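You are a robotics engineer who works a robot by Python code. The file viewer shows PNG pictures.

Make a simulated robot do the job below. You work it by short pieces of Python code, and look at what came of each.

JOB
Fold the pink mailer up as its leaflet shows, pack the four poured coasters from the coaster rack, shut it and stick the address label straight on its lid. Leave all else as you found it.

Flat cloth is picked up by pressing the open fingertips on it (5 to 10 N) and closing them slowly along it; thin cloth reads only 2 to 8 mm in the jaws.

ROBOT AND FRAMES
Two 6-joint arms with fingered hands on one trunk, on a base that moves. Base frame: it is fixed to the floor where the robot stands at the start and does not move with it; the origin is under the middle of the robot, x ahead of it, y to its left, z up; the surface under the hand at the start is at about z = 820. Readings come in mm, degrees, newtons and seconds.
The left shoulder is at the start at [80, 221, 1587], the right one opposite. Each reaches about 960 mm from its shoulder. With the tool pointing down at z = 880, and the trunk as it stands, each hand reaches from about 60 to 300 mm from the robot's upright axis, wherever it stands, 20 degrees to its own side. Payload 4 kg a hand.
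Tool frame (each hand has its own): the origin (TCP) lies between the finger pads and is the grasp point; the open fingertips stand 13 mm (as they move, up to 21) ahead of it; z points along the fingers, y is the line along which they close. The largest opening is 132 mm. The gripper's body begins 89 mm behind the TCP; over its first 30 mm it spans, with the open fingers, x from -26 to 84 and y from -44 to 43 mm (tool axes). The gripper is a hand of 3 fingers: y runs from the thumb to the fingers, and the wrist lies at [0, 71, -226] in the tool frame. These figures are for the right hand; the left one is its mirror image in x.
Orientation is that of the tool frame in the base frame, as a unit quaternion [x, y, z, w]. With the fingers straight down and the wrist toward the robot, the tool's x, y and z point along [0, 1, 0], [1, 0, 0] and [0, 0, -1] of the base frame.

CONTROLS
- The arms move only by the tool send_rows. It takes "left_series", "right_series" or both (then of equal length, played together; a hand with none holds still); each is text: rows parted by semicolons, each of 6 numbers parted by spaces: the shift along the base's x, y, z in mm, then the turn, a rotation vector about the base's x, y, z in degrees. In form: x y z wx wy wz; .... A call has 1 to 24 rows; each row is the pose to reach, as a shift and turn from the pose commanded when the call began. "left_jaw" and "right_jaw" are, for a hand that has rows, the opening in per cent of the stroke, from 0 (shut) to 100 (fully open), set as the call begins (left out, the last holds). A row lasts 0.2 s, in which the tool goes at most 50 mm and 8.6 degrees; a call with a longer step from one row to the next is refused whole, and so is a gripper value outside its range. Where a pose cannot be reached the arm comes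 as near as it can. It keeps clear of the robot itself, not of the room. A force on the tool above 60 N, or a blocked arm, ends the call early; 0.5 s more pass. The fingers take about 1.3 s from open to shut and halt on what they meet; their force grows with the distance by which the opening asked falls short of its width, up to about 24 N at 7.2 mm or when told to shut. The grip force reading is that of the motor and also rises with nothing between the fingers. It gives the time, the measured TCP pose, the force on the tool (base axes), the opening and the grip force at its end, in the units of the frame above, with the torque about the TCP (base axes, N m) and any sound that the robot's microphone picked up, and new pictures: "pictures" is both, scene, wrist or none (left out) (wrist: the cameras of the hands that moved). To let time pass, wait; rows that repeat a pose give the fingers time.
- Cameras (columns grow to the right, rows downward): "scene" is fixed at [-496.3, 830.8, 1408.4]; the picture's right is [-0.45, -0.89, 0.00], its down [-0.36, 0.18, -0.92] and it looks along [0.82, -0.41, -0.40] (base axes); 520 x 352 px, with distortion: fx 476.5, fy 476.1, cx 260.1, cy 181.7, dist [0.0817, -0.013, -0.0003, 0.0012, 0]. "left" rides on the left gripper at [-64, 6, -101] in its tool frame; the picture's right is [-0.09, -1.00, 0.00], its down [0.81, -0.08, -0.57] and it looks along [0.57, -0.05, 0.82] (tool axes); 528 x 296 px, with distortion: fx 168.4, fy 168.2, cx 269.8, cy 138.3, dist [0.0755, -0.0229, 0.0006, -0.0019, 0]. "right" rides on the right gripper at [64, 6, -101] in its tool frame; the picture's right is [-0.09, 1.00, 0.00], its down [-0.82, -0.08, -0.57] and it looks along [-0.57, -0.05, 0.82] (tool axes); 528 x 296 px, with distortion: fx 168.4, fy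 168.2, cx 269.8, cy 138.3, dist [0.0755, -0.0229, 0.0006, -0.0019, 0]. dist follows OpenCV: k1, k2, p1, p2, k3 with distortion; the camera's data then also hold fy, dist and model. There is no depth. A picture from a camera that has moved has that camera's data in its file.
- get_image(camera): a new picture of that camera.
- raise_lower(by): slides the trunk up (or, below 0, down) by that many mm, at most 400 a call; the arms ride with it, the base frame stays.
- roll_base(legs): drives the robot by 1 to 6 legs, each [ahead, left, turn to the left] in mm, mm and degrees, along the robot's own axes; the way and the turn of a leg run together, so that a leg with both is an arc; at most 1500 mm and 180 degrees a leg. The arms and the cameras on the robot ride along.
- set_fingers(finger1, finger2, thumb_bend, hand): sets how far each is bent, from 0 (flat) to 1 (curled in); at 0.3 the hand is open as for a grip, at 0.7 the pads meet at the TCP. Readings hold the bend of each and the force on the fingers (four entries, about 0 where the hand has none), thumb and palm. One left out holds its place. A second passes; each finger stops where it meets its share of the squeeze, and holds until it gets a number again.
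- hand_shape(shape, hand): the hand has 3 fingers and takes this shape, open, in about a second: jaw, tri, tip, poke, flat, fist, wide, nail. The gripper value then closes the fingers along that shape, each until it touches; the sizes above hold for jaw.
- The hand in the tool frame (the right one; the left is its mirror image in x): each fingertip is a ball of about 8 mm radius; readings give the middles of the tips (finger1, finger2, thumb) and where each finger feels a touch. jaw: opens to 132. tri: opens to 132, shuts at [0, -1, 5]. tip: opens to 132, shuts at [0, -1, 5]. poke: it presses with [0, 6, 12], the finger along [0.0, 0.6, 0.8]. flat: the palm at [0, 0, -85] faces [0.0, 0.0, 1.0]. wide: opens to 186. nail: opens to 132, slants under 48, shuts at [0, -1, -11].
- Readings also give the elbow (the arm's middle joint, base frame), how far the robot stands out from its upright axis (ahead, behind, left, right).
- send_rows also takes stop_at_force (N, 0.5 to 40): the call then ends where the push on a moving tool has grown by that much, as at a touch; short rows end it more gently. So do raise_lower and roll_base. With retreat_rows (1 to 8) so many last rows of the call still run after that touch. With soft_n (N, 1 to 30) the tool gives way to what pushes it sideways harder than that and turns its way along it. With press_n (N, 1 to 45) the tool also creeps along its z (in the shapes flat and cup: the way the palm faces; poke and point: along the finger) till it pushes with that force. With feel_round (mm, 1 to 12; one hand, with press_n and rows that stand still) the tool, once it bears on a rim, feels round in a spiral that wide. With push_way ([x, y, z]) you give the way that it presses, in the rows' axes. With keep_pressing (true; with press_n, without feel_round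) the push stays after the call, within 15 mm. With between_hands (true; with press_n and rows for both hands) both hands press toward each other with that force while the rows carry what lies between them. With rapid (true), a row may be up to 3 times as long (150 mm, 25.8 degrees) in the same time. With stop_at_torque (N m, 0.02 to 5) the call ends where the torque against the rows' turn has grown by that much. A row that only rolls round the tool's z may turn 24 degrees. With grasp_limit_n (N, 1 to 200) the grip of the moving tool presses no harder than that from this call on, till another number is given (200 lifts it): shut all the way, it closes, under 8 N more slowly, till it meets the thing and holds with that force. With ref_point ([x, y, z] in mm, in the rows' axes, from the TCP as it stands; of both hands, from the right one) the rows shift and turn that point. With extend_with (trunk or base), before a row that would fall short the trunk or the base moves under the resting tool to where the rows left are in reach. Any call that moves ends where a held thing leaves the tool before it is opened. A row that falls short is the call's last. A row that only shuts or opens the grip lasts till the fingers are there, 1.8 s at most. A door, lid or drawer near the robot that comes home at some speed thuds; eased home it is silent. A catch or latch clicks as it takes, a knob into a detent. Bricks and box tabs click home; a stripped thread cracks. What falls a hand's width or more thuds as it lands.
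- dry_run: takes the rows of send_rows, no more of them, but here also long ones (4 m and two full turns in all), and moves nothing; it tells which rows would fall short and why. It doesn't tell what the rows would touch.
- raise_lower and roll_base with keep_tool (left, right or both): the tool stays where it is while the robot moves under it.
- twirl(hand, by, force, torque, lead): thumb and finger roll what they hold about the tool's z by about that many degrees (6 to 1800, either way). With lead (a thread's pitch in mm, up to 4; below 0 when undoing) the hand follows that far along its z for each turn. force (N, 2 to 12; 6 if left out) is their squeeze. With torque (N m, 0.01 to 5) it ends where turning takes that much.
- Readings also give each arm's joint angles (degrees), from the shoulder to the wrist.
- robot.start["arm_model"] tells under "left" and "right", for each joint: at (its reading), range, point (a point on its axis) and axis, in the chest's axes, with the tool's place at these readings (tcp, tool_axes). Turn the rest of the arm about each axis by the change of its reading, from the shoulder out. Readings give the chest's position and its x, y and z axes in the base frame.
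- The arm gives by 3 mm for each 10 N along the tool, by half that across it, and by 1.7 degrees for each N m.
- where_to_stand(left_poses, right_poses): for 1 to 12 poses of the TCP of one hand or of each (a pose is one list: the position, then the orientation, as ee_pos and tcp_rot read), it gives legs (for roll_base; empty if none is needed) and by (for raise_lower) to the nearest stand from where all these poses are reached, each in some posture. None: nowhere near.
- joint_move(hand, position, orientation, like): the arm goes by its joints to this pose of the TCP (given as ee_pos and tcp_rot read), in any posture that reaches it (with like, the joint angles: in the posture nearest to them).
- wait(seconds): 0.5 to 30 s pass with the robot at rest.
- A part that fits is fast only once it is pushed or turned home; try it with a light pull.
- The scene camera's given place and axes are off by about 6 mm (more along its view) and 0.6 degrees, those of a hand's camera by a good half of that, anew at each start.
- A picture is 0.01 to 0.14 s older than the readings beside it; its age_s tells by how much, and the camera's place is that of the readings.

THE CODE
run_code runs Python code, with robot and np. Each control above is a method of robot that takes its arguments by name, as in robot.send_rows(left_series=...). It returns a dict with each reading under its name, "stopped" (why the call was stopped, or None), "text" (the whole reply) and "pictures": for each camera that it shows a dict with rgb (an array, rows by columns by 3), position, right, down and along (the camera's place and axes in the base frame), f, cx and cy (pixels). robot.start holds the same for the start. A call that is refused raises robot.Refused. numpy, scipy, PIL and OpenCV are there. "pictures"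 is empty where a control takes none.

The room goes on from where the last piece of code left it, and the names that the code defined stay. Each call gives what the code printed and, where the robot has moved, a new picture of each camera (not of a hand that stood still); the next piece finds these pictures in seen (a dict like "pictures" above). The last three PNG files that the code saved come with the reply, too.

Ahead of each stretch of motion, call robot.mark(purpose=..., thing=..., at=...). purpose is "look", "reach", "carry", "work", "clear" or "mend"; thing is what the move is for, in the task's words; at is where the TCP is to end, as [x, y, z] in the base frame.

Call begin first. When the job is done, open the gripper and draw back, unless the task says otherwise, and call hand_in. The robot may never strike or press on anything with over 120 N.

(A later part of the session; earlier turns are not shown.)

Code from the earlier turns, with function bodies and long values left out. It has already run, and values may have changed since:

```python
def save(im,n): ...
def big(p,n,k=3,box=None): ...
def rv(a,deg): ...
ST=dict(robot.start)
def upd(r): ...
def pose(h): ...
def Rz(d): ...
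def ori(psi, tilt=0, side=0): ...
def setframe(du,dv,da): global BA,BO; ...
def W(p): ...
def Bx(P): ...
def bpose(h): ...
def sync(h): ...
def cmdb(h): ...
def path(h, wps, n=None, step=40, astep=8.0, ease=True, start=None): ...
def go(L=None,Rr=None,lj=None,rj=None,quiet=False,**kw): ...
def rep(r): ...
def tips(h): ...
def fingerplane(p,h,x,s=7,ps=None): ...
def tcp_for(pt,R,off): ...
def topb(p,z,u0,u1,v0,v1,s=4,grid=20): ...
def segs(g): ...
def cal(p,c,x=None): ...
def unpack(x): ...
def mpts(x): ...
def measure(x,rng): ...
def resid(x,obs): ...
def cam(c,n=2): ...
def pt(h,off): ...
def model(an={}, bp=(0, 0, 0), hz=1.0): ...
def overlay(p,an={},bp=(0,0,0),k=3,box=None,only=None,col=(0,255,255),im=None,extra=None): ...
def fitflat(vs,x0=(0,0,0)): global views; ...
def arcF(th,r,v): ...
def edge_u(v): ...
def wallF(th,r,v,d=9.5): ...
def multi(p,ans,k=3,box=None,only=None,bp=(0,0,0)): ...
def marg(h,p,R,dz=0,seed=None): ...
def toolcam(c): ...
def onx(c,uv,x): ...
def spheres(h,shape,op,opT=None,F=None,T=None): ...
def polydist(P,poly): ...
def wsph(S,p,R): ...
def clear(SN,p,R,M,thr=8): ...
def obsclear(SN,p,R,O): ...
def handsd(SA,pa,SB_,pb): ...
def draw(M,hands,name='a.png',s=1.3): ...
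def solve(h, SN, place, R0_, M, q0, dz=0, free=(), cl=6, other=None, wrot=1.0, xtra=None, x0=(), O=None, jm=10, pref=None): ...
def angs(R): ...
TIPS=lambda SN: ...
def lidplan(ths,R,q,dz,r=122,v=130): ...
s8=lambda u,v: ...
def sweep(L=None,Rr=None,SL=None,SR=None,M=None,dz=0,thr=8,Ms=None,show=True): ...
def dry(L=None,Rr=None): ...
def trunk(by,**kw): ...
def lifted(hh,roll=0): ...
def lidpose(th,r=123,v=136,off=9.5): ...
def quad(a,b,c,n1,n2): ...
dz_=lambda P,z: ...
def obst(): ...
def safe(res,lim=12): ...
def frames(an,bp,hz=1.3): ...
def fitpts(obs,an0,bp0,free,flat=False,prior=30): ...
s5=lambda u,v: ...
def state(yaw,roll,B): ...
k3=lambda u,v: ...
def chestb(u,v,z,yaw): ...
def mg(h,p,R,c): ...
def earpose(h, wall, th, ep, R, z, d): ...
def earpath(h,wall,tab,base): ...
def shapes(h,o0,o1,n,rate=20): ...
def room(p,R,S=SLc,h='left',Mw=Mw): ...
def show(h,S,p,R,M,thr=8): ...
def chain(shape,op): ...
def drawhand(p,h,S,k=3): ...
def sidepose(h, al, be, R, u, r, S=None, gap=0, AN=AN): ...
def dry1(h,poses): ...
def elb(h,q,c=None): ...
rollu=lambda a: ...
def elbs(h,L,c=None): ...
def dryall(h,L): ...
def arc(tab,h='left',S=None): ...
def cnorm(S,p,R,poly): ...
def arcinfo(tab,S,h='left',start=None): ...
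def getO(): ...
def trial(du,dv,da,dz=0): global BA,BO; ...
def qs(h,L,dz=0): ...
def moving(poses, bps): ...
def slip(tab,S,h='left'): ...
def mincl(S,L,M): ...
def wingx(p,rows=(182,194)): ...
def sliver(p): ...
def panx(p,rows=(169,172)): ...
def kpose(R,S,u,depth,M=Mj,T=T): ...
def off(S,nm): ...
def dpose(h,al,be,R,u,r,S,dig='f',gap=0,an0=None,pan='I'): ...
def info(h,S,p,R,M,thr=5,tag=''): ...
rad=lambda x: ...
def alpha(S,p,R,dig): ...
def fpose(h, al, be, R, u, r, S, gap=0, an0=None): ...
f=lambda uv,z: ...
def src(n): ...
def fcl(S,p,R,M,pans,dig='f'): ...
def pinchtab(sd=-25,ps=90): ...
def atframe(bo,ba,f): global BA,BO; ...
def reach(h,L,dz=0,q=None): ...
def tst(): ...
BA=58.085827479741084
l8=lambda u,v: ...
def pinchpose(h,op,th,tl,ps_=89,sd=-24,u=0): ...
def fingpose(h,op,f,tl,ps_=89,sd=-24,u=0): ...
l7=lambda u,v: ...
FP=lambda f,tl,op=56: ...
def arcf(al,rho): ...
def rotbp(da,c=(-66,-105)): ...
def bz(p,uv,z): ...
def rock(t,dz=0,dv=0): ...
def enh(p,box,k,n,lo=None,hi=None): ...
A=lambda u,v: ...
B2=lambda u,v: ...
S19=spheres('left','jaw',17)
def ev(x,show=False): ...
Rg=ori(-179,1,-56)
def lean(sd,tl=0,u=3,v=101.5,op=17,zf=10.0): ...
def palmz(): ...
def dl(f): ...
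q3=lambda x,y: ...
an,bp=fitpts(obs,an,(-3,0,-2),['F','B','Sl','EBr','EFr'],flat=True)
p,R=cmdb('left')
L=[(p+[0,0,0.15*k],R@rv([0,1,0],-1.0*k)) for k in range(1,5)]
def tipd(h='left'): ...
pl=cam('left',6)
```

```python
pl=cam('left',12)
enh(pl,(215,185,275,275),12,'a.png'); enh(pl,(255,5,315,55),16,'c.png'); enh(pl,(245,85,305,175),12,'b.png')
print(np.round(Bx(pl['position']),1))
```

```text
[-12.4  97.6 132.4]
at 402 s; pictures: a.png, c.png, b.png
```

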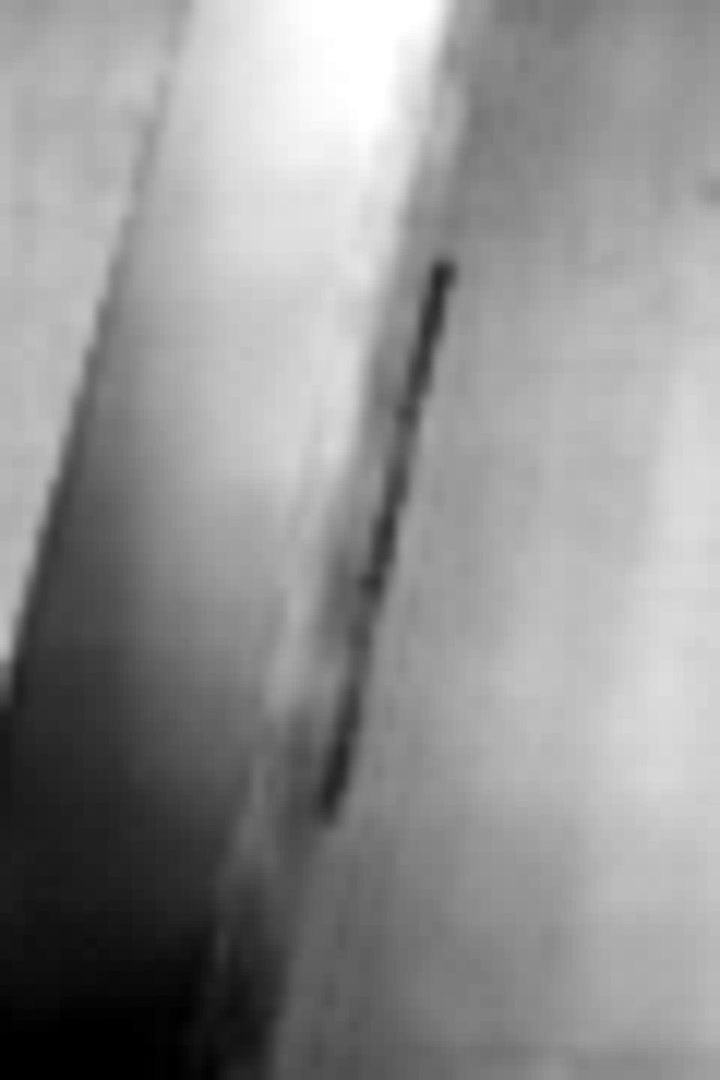

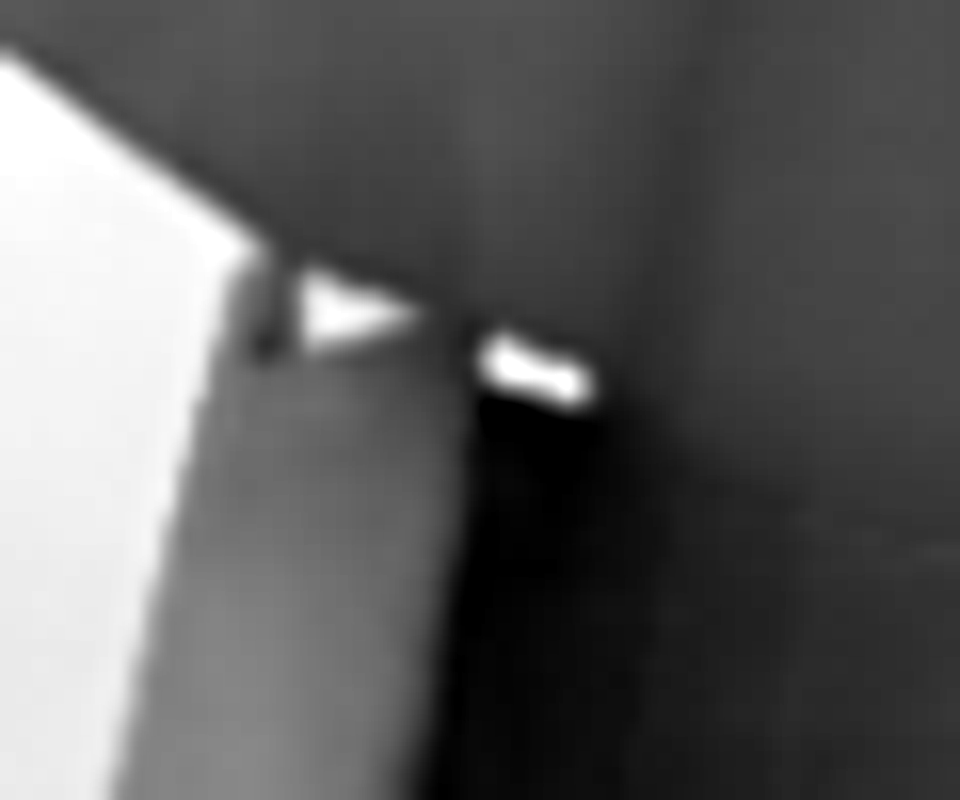

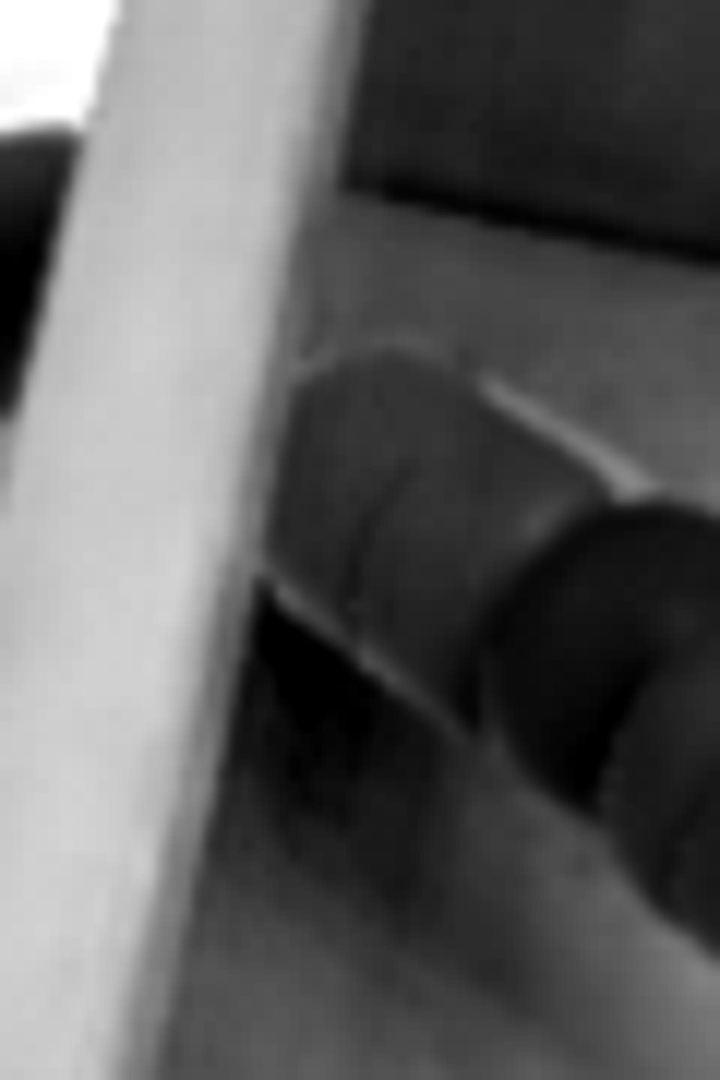

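```python
sync('right')
robot.mark(purpose='mend',thing='pink mailer: re-seat grip on front and back walls',at=list(map(float,W([0,-91,38]))))
p,R=cmdb('right')
r=go(None,[(p+[-1,0,0],R),(p+[-3,0,-0.5],ori(-177,1,-56)),(p+[-5,1,-1],Rg),(p+[-5,1,-1],Rg)],rj=84)
print(np.round(tips('right'),1))
pr=cam('right',5); pl=cam('left',5)
an.update(F=91,B=91,Il=180)
save(overlay(pr,an,(0,0,0),3),'b.png'); save(overlay(pl,an,(0,0,0),3),'a.png')
```

```text
t 403.8 stopped: None chest z 1452.2
  left box [31.1 98.8 21.3] err [ 1.5 -0.8 -0.9] 0.3 F [0.  0.3 3.1] open 9.9 ff [1.7, 3.9, 0.0, 0.1, 5.8, 3.6]
  right box [ 1.000e-01 -1.031e+02  3.730e+01] err [-0.2  1.1 -2. ] 0.7 F [0.1 0.1 0.5] open 155.3 ff [0.0, 0.0, 0.0, 0.0, 0.1, 0.1]
     left_touch: [[-10.4, 10.5, 4.6], [13.1, 12.3, 6.4], [-1.0, 1.6, 3.2]]
     right joints allow a turn about the tool's z of: [10.0, -60.0]
     stops so far: 1, the hardest at 64 N
[[ -84.8 -112.1   29.1]
 [ -85.8  -98.8   50.9]
 [  86.8 -105.5   38. ]]
at 404 s; pictures: scene, right, b.png, a.png
```

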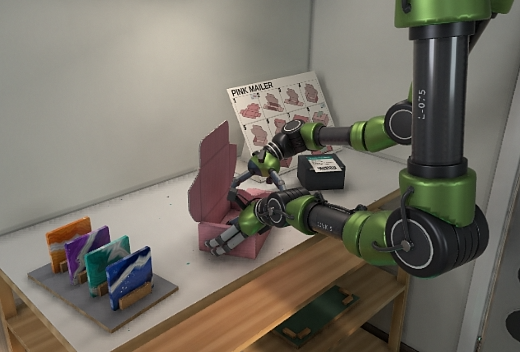

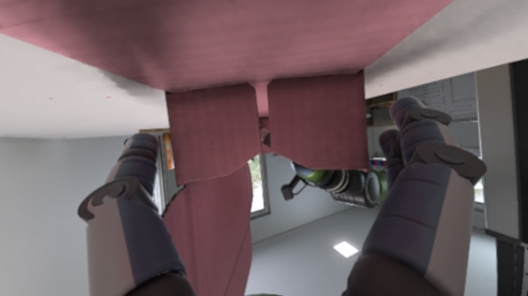

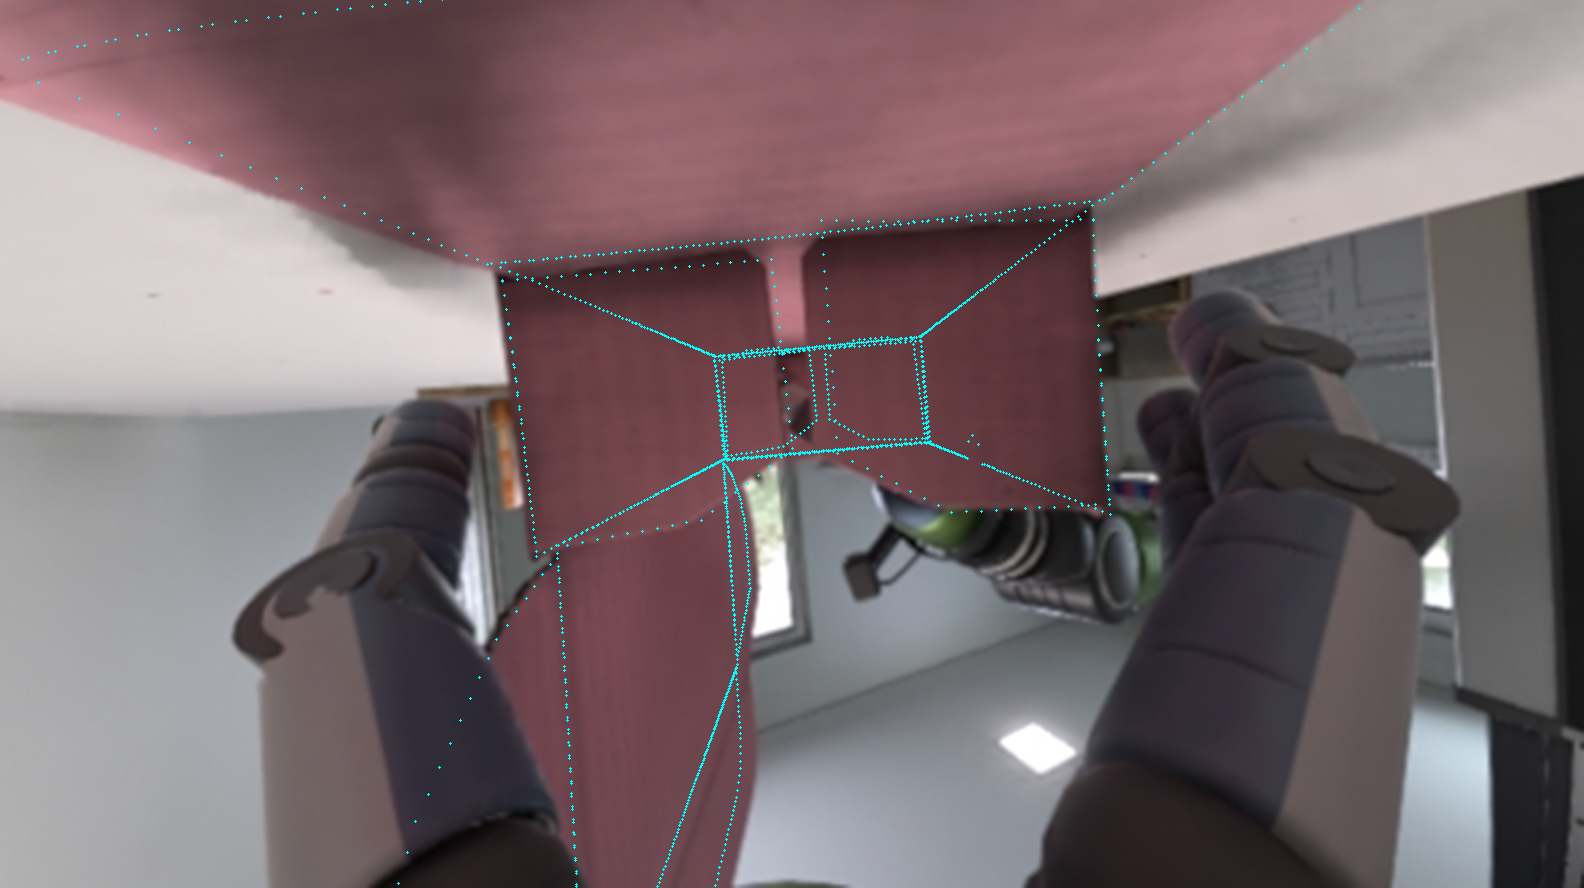

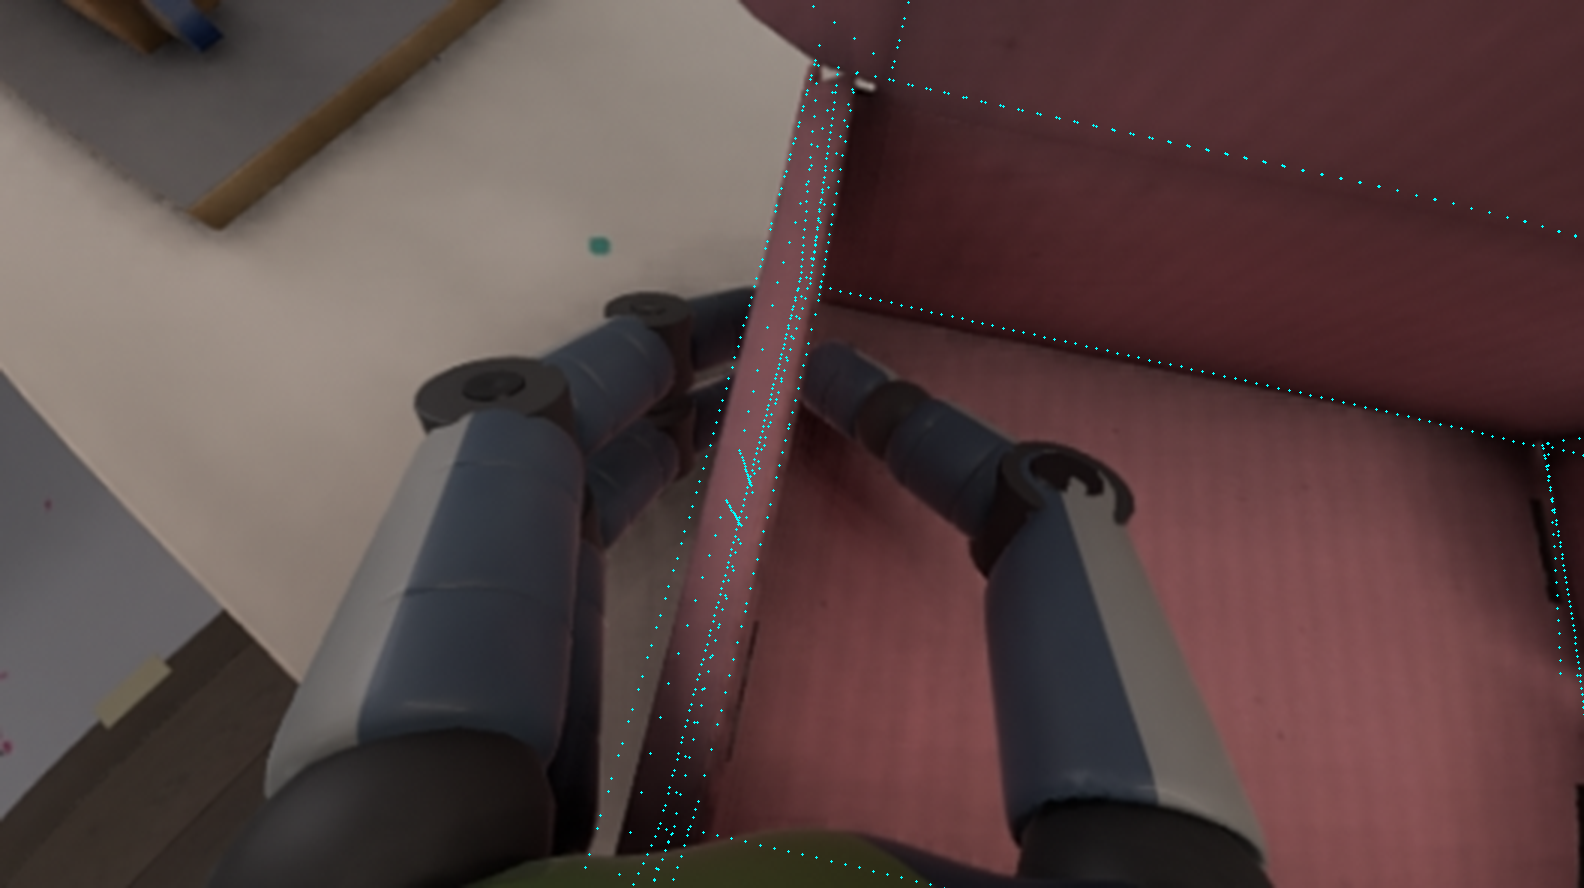

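```python
p,R=cmdb('right')
Rr=path('right',[((0,-90,37),Rg)],n=2)
r=go(None,Rr,rj=84,quiet=True)
r=go(None,[Rr[-1]]*5,rj=64,grasp_limit_n=16)
print(np.round(tips('right'),1))
```

```text
t 405.9 stopped: None chest z 1452.2
  left box [31.  98.8 21.2] err [ 1.3 -0.8 -1. ] 0.3 F [0.  2.8 3.3] open 9.8 ff [2.0, 4.7, 0.0, 0.0, 5.4, 4.2]
  right box [  1.9 -91.5  35.2] err [ 1.9 -1.5 -1.8] 0.7 F [ 1.8 -3.8 -0.1] open 143.9 ff [6.1, 12.0, 0.0, 0.0, 18.6, 0.1]
     left_mean force: [-0.85, 1.24, 2.88]
     left_touch: [[-11.2, 11.1, 3.6], [13.0, 13.0, 7.8], [-0.8, 1.7, 3.2]]
     right_mean force: [2.11, -0.9, 0.29]
     right_touch: [[10.5, 67.5, -10.5], [-12.7, 67.3, -27.1], [-0.7, -67.6, -16.7]]
     right joints allow a turn about the tool's z of: [10.0, -60.0]
     stops so far: 1, the hardest at 64 N
[[-74.1 -95.2  24. ]
 [-76.8 -83.7  46.3]
 [ 81.7 -90.1  34.1]]
at 406 s; pictures: scene, right
```

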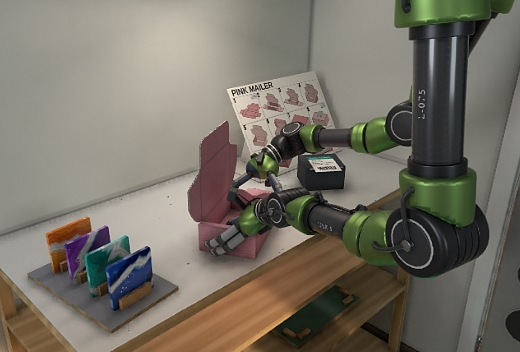

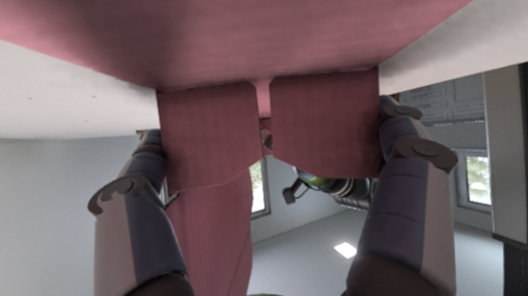

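```python
sync('left')
p1,R1=lean(-46,0,46,101.2,19,11.0)
print(np.round(p1,1)); an.update(F=92,B=92,EFr=90,EBr=90,Sl=90,Il=172); M=model(an,(0,0,0))
robot.mark(purpose='work',thing='pink mailer: press left roll down',at=list(map(float,W(p1))))
p,R=cmdb('left')
L=path('left',[(p+[1,1,1.5],ori(98,0,-47)),(p1,R1)],n=5)
print(dryall('left',L)); info('left',S19,p1,R1,M)
r=go(L+[L[-1]],None,lj=14,grasp_limit_n=200)
print(np.round(tips('left'),1),tipd(),palmz())
pl=cam('left',6); save(overlay(pl,an,(0,0,0),3,only=['base','Sl']),'a.png')
```

```text
[ 43.1 101.2  23.1]
every row is in reach
 [43, 101, 23] [90, 0, -46] {'th': [46, 85, 20], 'f1': [55, 118, 28], 'f2': [38, 118, 11]} {'f2tip-base': 4.4, 'f1tip-EBl': 2.8, 'f2tip-EBl': 2.2, 'f23-Sl': 3.9, 'f13-Sl': 3.9, 'f2tip-Sl': 0.1, 'palm-Sl': 2.2, 'f1tip-Sl': 0.1, 'palm-Pl': 1.1, 'thtip-Il': 0.4, 'th3-Il': 3.2, 'palm-Il': 1.1, 'f2tip-table': 3.0} {}
t 407.7 stopped: None chest z 1452.2
  left box [ 41.8 103.4  22.8] err [-1.4  2.2 -0.3] 0.6 F [-0.6 -0.1  0.6] open 16.2 ff [0.6, 0.0, 0.1, 0.0, 0.5, 0.8]
  right box [  1.7 -89.6  35.6] err [ 1.7  0.4 -1.4] 0.7 F [1.1 0.8 2. ] open 144.0 ff [6.5, 10.7, 0.0, 0.1, 17.8, 0.0]
     left_touch: [[-12.4, 10.3, 4.9], -, [0.0, -2.4, 2.0]]
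     right_touch: [[11.3, 67.5, -9.9], [-13.1, 66.8, -26.2], [-1.0, -66.4, -15.2]]
     left joints allow a turn about the tool's z of: [320.0, -20.0]
     stops so far: 1, the hardest at 64 N
[[ 53.2 121.   27.8]
 [ 38.2 123.6   9.6]
 [ 44.1  92.5  21.3]] 29.8 [-43.81 102.89 104.03]
at 408 s; pictures: scene, left, a.png
```

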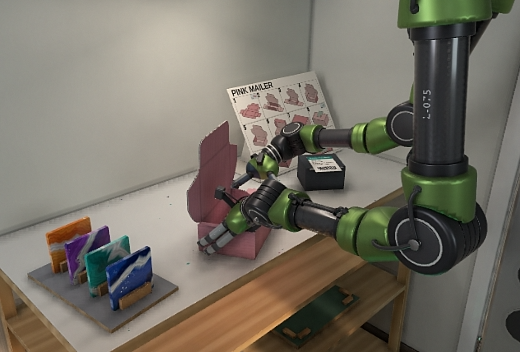

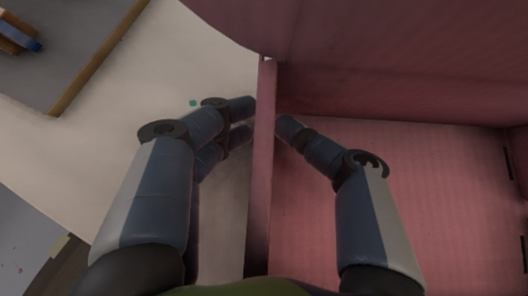

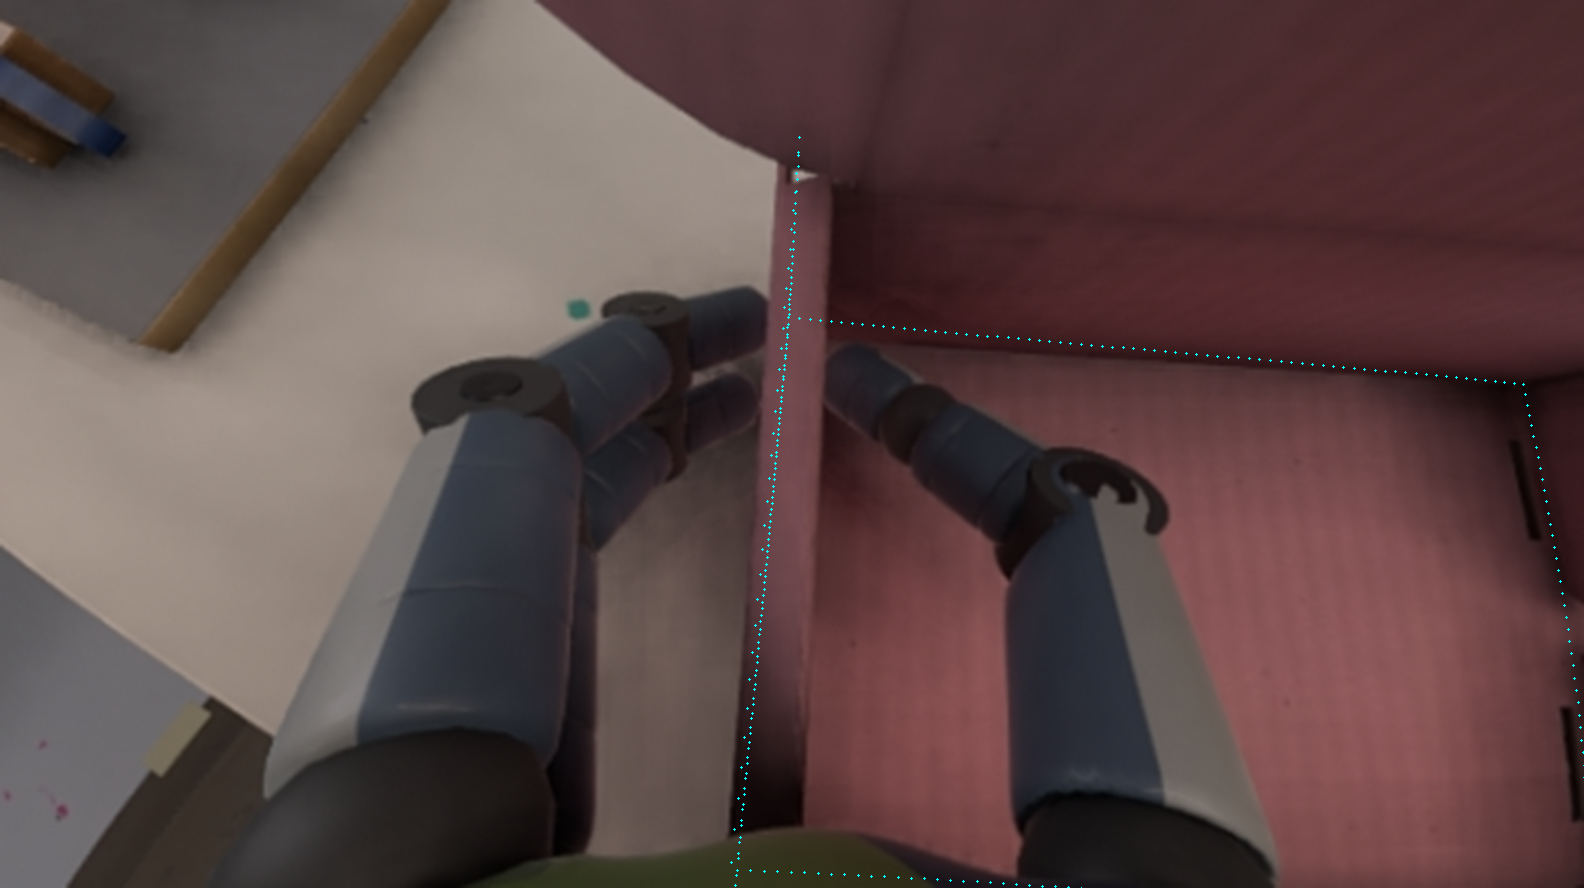

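```python
sync('right')
r=go(None,[cmdb('right')]*3,rj=77,grasp_limit_n=8)
pl_a=cam('left',6)
p,R=cmdb('left')
res_=[]
for k in (1.5,3,4.5):
    q=(p+[-0.3*k,-0.3*k,0.2*k],R@rv([0,1,0],-k))
    r=go([q,q],None,quiet=True)
    print(k,palmz(),ST['left_finger forces'],np.round(Rz(BA).T@ST['left_force'],1),ST['left_moment'],tipd(),np.round(tips('left')[1],1),r['stopped'],ST['right_finger forces'])
    if ST['left_finger forces'][5]>14 or r['stopped']: break
pl=cam('left',6); enh(pl_a,(245,35,305,85),16,'a.png'); enh(pl,(245,35,305,85),16,'b.png'); big(pl,'c.png',3)
```

```text
t 409.9 stopped: None chest z 1452.2
  left box [ 41.9 103.3  22.7] err [-1.2  2.1 -0.4] 0.6 F [0.8 0.5 0.9] open 15.1 ff [1.5, 0.0, 0.0, 0.0, 0.9, 0.9]
  right box [  1.6 -90.1  35.4] err [-0.1 -0.5 -0.2] 0.2 F [-0.4 -2.3  1.4] open 144.5 ff [2.4, 3.3, 0.0, 0.1, 6.1, 0.0]
     left_mean force: [-0.45, -0.15, 0.72]
     left_touch: [[-12.5, 9.5, 4.2], -, [0.4, -2.0, 1.7]]
     right_mean force: [0.13, -0.21, 1.07]
     right_touch: [[11.3, 67.0, -9.2], [-12.8, 67.0, -25.7], [-2.0, -66.8, -16.5]]
     right joints allow a turn about the tool's z of: [10.0, -60.0]
     stops so far: 1, the hardest at 64 N
1.5 [-44.41 102.6  103.29] [2.1, 0.0, 0.1, 0.1, 0.8, 3.3] [1.1 1.6 2.7] [-0.26, 0.22, 0.01] 29.3 [ 39.3 123.6  10.4] None [2.3, 4.1, 0.1, 0.0, 5.4, 0.1]
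3 [-45.25 101.93 103.6 ] [2.7, 0.1, 0.0, 0.0, 0.8, 7.1] [1.5 1.5 6. ] [-0.52, 0.5, 0.07] 28.2 [ 39.9 123.1  12.1] None [3.4, 4.4, 0.1, 0.0, 7.2, 0.0]
4.5 [-47.81 102.56 103.17] [3.0, 0.0, 0.0, 0.1, 0.8, 10.2] [ 1.9 -0.2  8. ] [-0.67, 0.76, 0.13] 28.1 [ 39.2 123.3  13.3] None [0.9, 2.6, 0.0, 0.0, 3.0, 0.0]
at 413 s; pictures: scene, left, a.png, b.png, c.png
```

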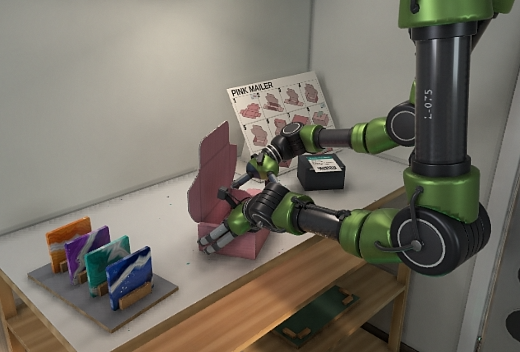

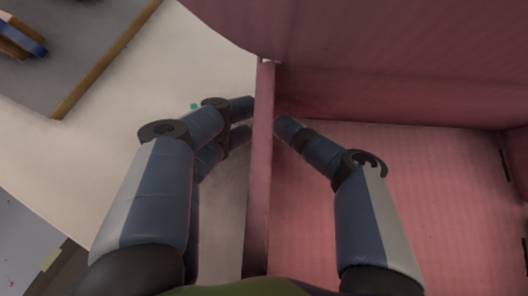

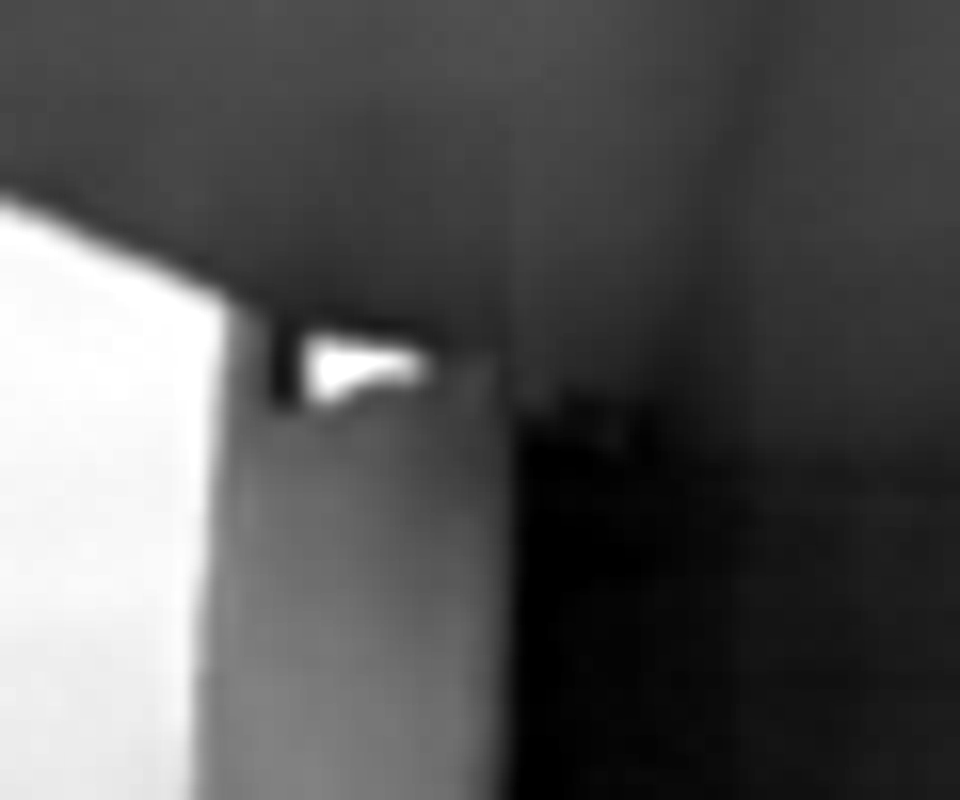

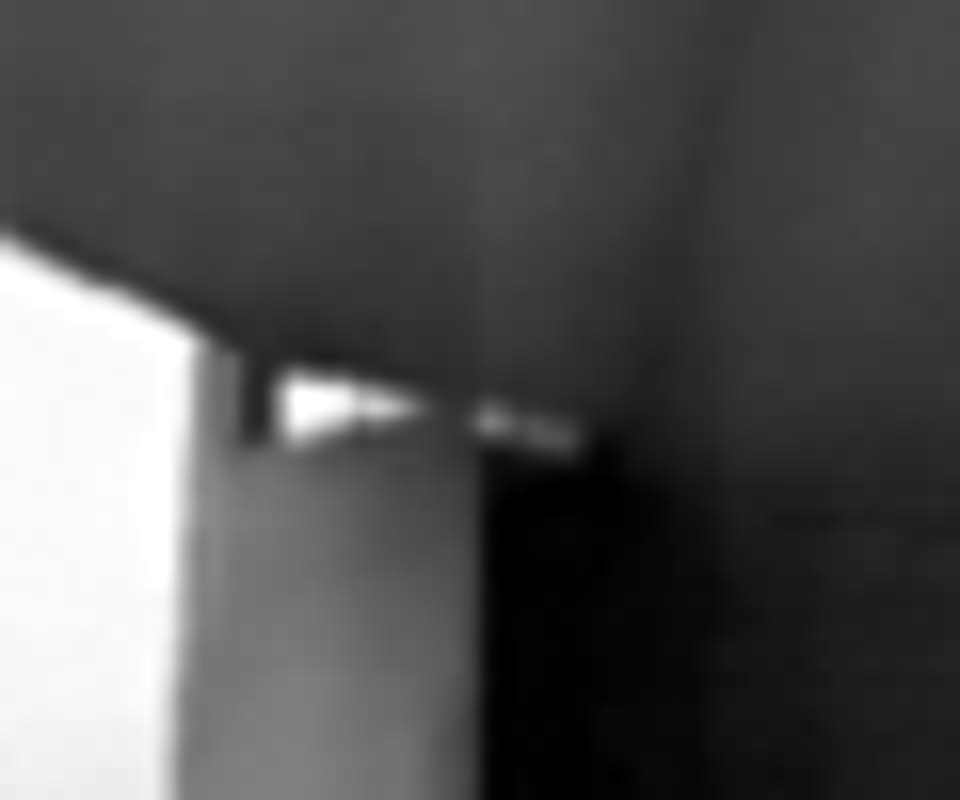

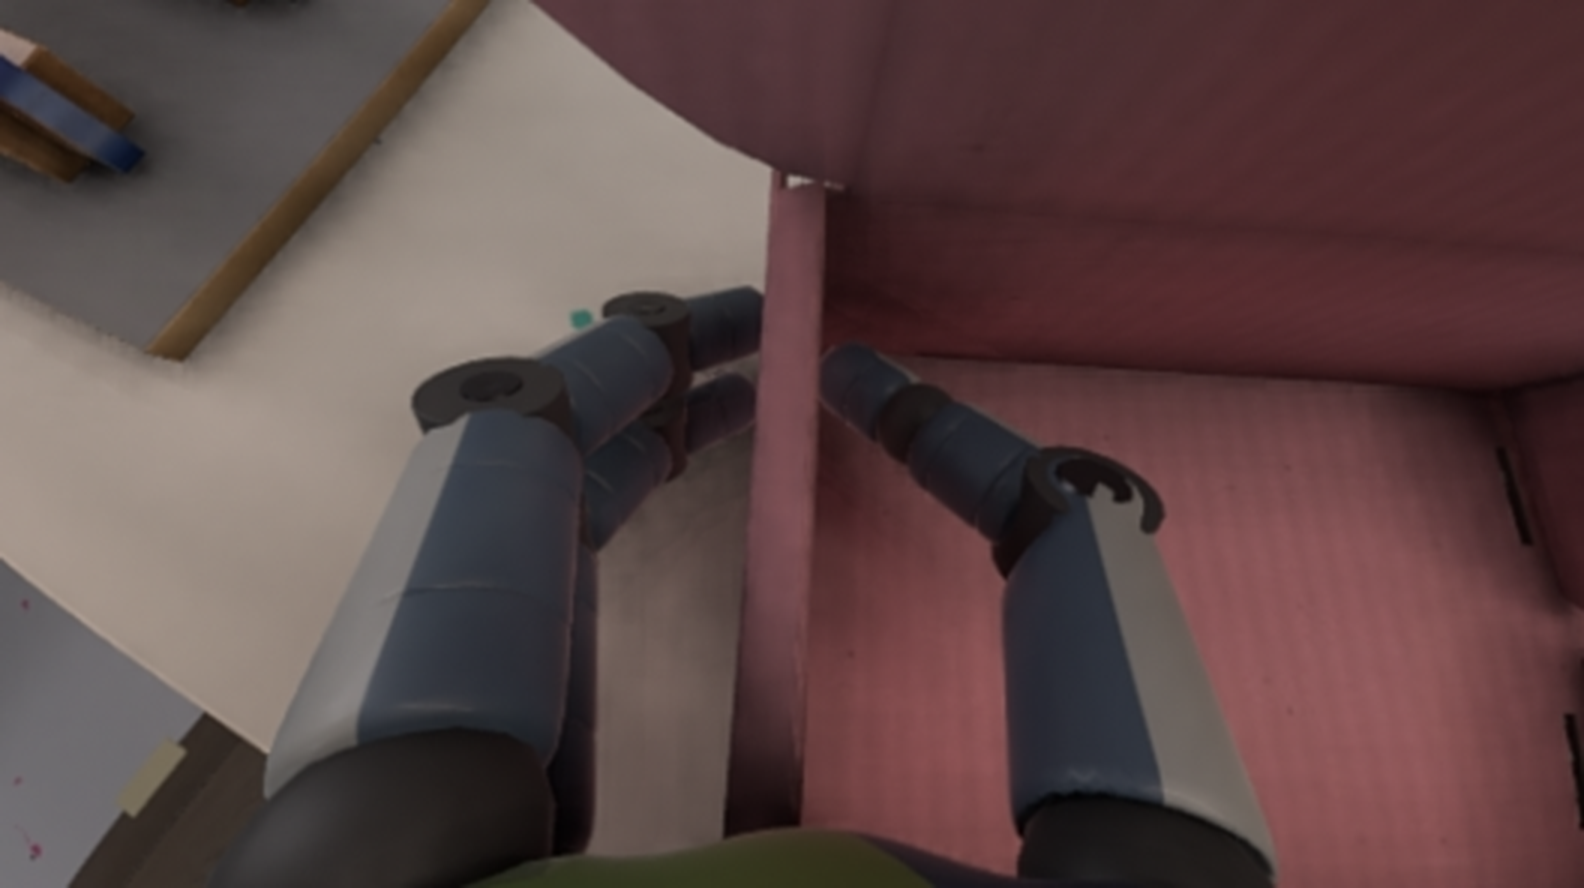

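```python
def snd(r): return [l for l in r['text'].split('\n') if any(w in l.lower() for w in('sound','click','hear','thud','crack'))]
def line(tag,r): print(tag,palmz(),ST['left_finger forces'],np.round(Rz(BA).T@ST['left_force'],1),'th',np.round(tips('left')[2],1),'R',np.round(Rz(BA).T@ST['right_force'],1),r['stopped'],snd(r))
p,R=cmdb('left')
q=(p+[0,0,-4.5],R)
r=go([(p+[0,0,-2],R),q,q],None,quiet=True); line('press',r)
c0=np.array([0,103.0,73-6.5])
for a in (2,4,5.5,7,8.5,10,11.5):
    Q=rv([1,0,0],a); qq=(c0+Q@(q[0]-c0),Q@q[1])
    r=go(path('left',[qq],n=2),None,quiet=True); line(a,r)
    if snd(r) or r['stopped'] or ST['left_finger forces'][4]>7: break
pl=cam('left',6); big(pl,'c.png',3)
```

```text
press [-45.95 101.29 101.71] [3.5, 0.0, 0.0, 0.0, 1.1, 16.9] [-0.5 -0.2 18.8] th [44.2 94.3 22.2] R [-0.2 -0.6  1.4] None []
2 [-47.31  99.83 100.47] [3.0, 0.0, 0.0, 0.0, 0.7, 14.8] [ 2.6  1.5 16.6] th [44.3 94.2 21. ] R [-1.3 -2.  -0.5] None []
4 [-47.93  97.91 100.3 ] [2.8, 0.1, 0.1, 0.1, 0.6, 12.0] [ 1.4  3.2 13.8] th [43.3 93.3 21.4] R [-0.7 -3.5  0.6] None []
5.5 [-48.53  96.02  99.5 ] [2.4, 0.0, 0.1, 0.0, 1.2, 11.1] [-0.3  0.7 11.2] th [43.4 93.9 21.3] R [-0.1 -1.4  0.2] None []
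7 [-48.61  97.6  100.67] [2.4, 0.0, 0.1, 0.0, 1.4, 10.1] [ 0.3 -0.6 10.6] th [43.3 97.5 22.5] R [ 0.1 -1.4  0.5] None []
8.5 [-48.73  95.18  98.43] [3.1, 0.1, 0.0, 0.0, 1.7, 6.1] [0.3 0.1 8. ] th [43.8 97.8 20.9] R [ 0.3 -0.6  0.8] None []
10 [-48.43  94.6   96.98] [3.4, 0.0, 0.1, 0.1, 2.9, 5.0] [-1.7 -2.   7.9] th [44.2 99.5 19.4] R [ 0.4 -0.2  0. ] None []
11.5 [-47.93  94.47  95.71] [2.7, 0.1, 0.1, 0.0, 2.0, 4.7] [ 0.8 -1.8  7.2] th [ 44.6 101.   18.9] R [-1.  -1.4  0.6] None []
at 422 s; pictures: scene, right, left, c.png
```

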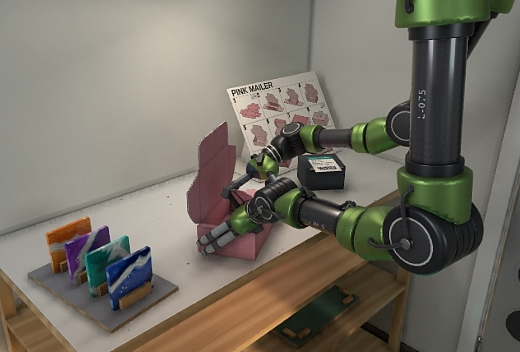

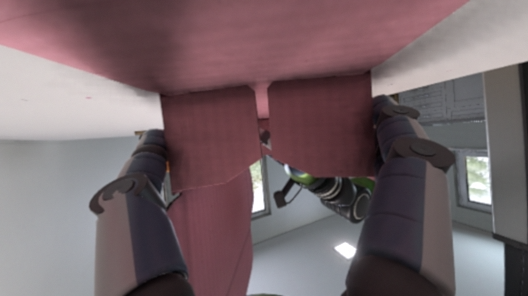

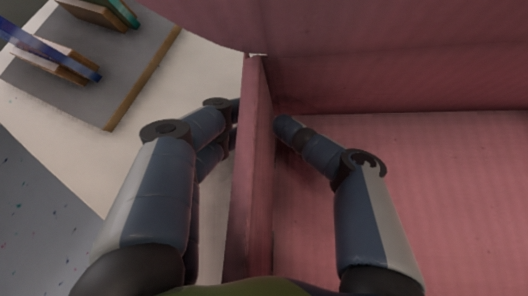

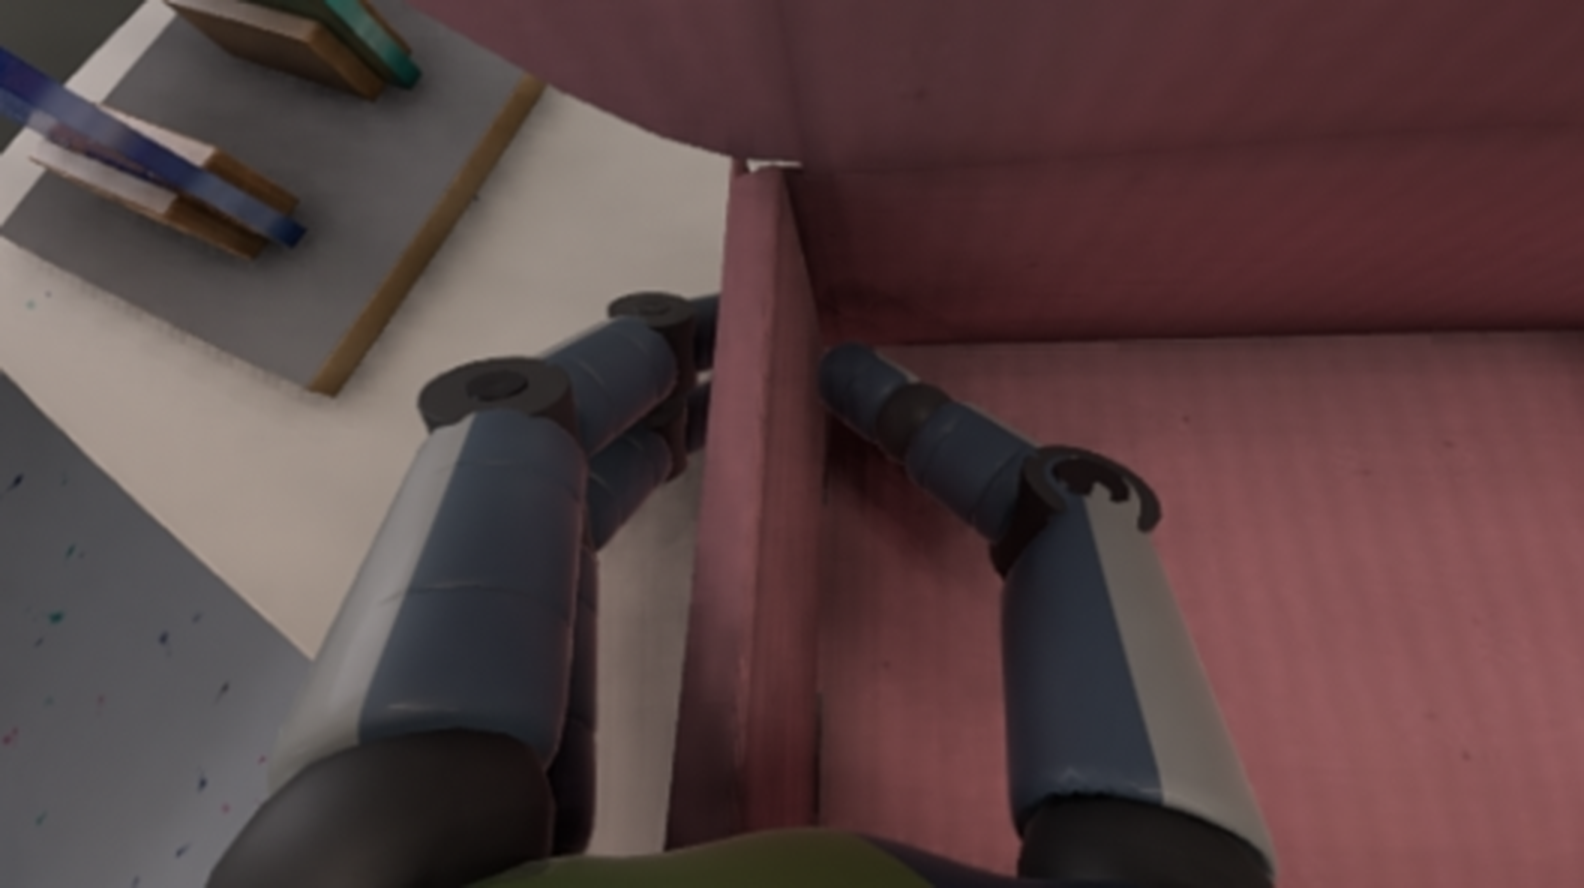

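```python
pl=cam('left',12); pr=cam('right',5); ps=cam('scene',3)
enh(pl,(230,30,290,80),16,'a.png'); enh(pl,(235,190,300,280),12,'b.png'); big(ps,'c.png',6,(160,110,300,270))
print(np.round(Bx(pl['position']),1), tipd(), np.round(tips('left'),1), angs(bpose('left')[1]))
for uv in [(820,695),(820,820),(826,445),(826,500)]: print(bz(pl,q3(*uv),2.6))
print(bz(pl,q3(900,346),2.6),bz(pl,q3(1580,331),2.6))
```

```text
[  3.7  91.4 133.7] 27.8 [[ 53.8 124.6  31.2]
 [ 40.3 132.7  13.1]
 [ 44.6 101.   18.9]] [91, 12, -51]
[[-26.8 104.    2.6]]
[[-50.  102.5   2.6]]
[[ 32.  106.3   2.6]]
[[ 17.5 105.4   2.6]]
[[60.8 87.6  2.6]] [[ 66.  -62.6   2.6]]
at 422 s; pictures: a.png, b.png, c.png
```

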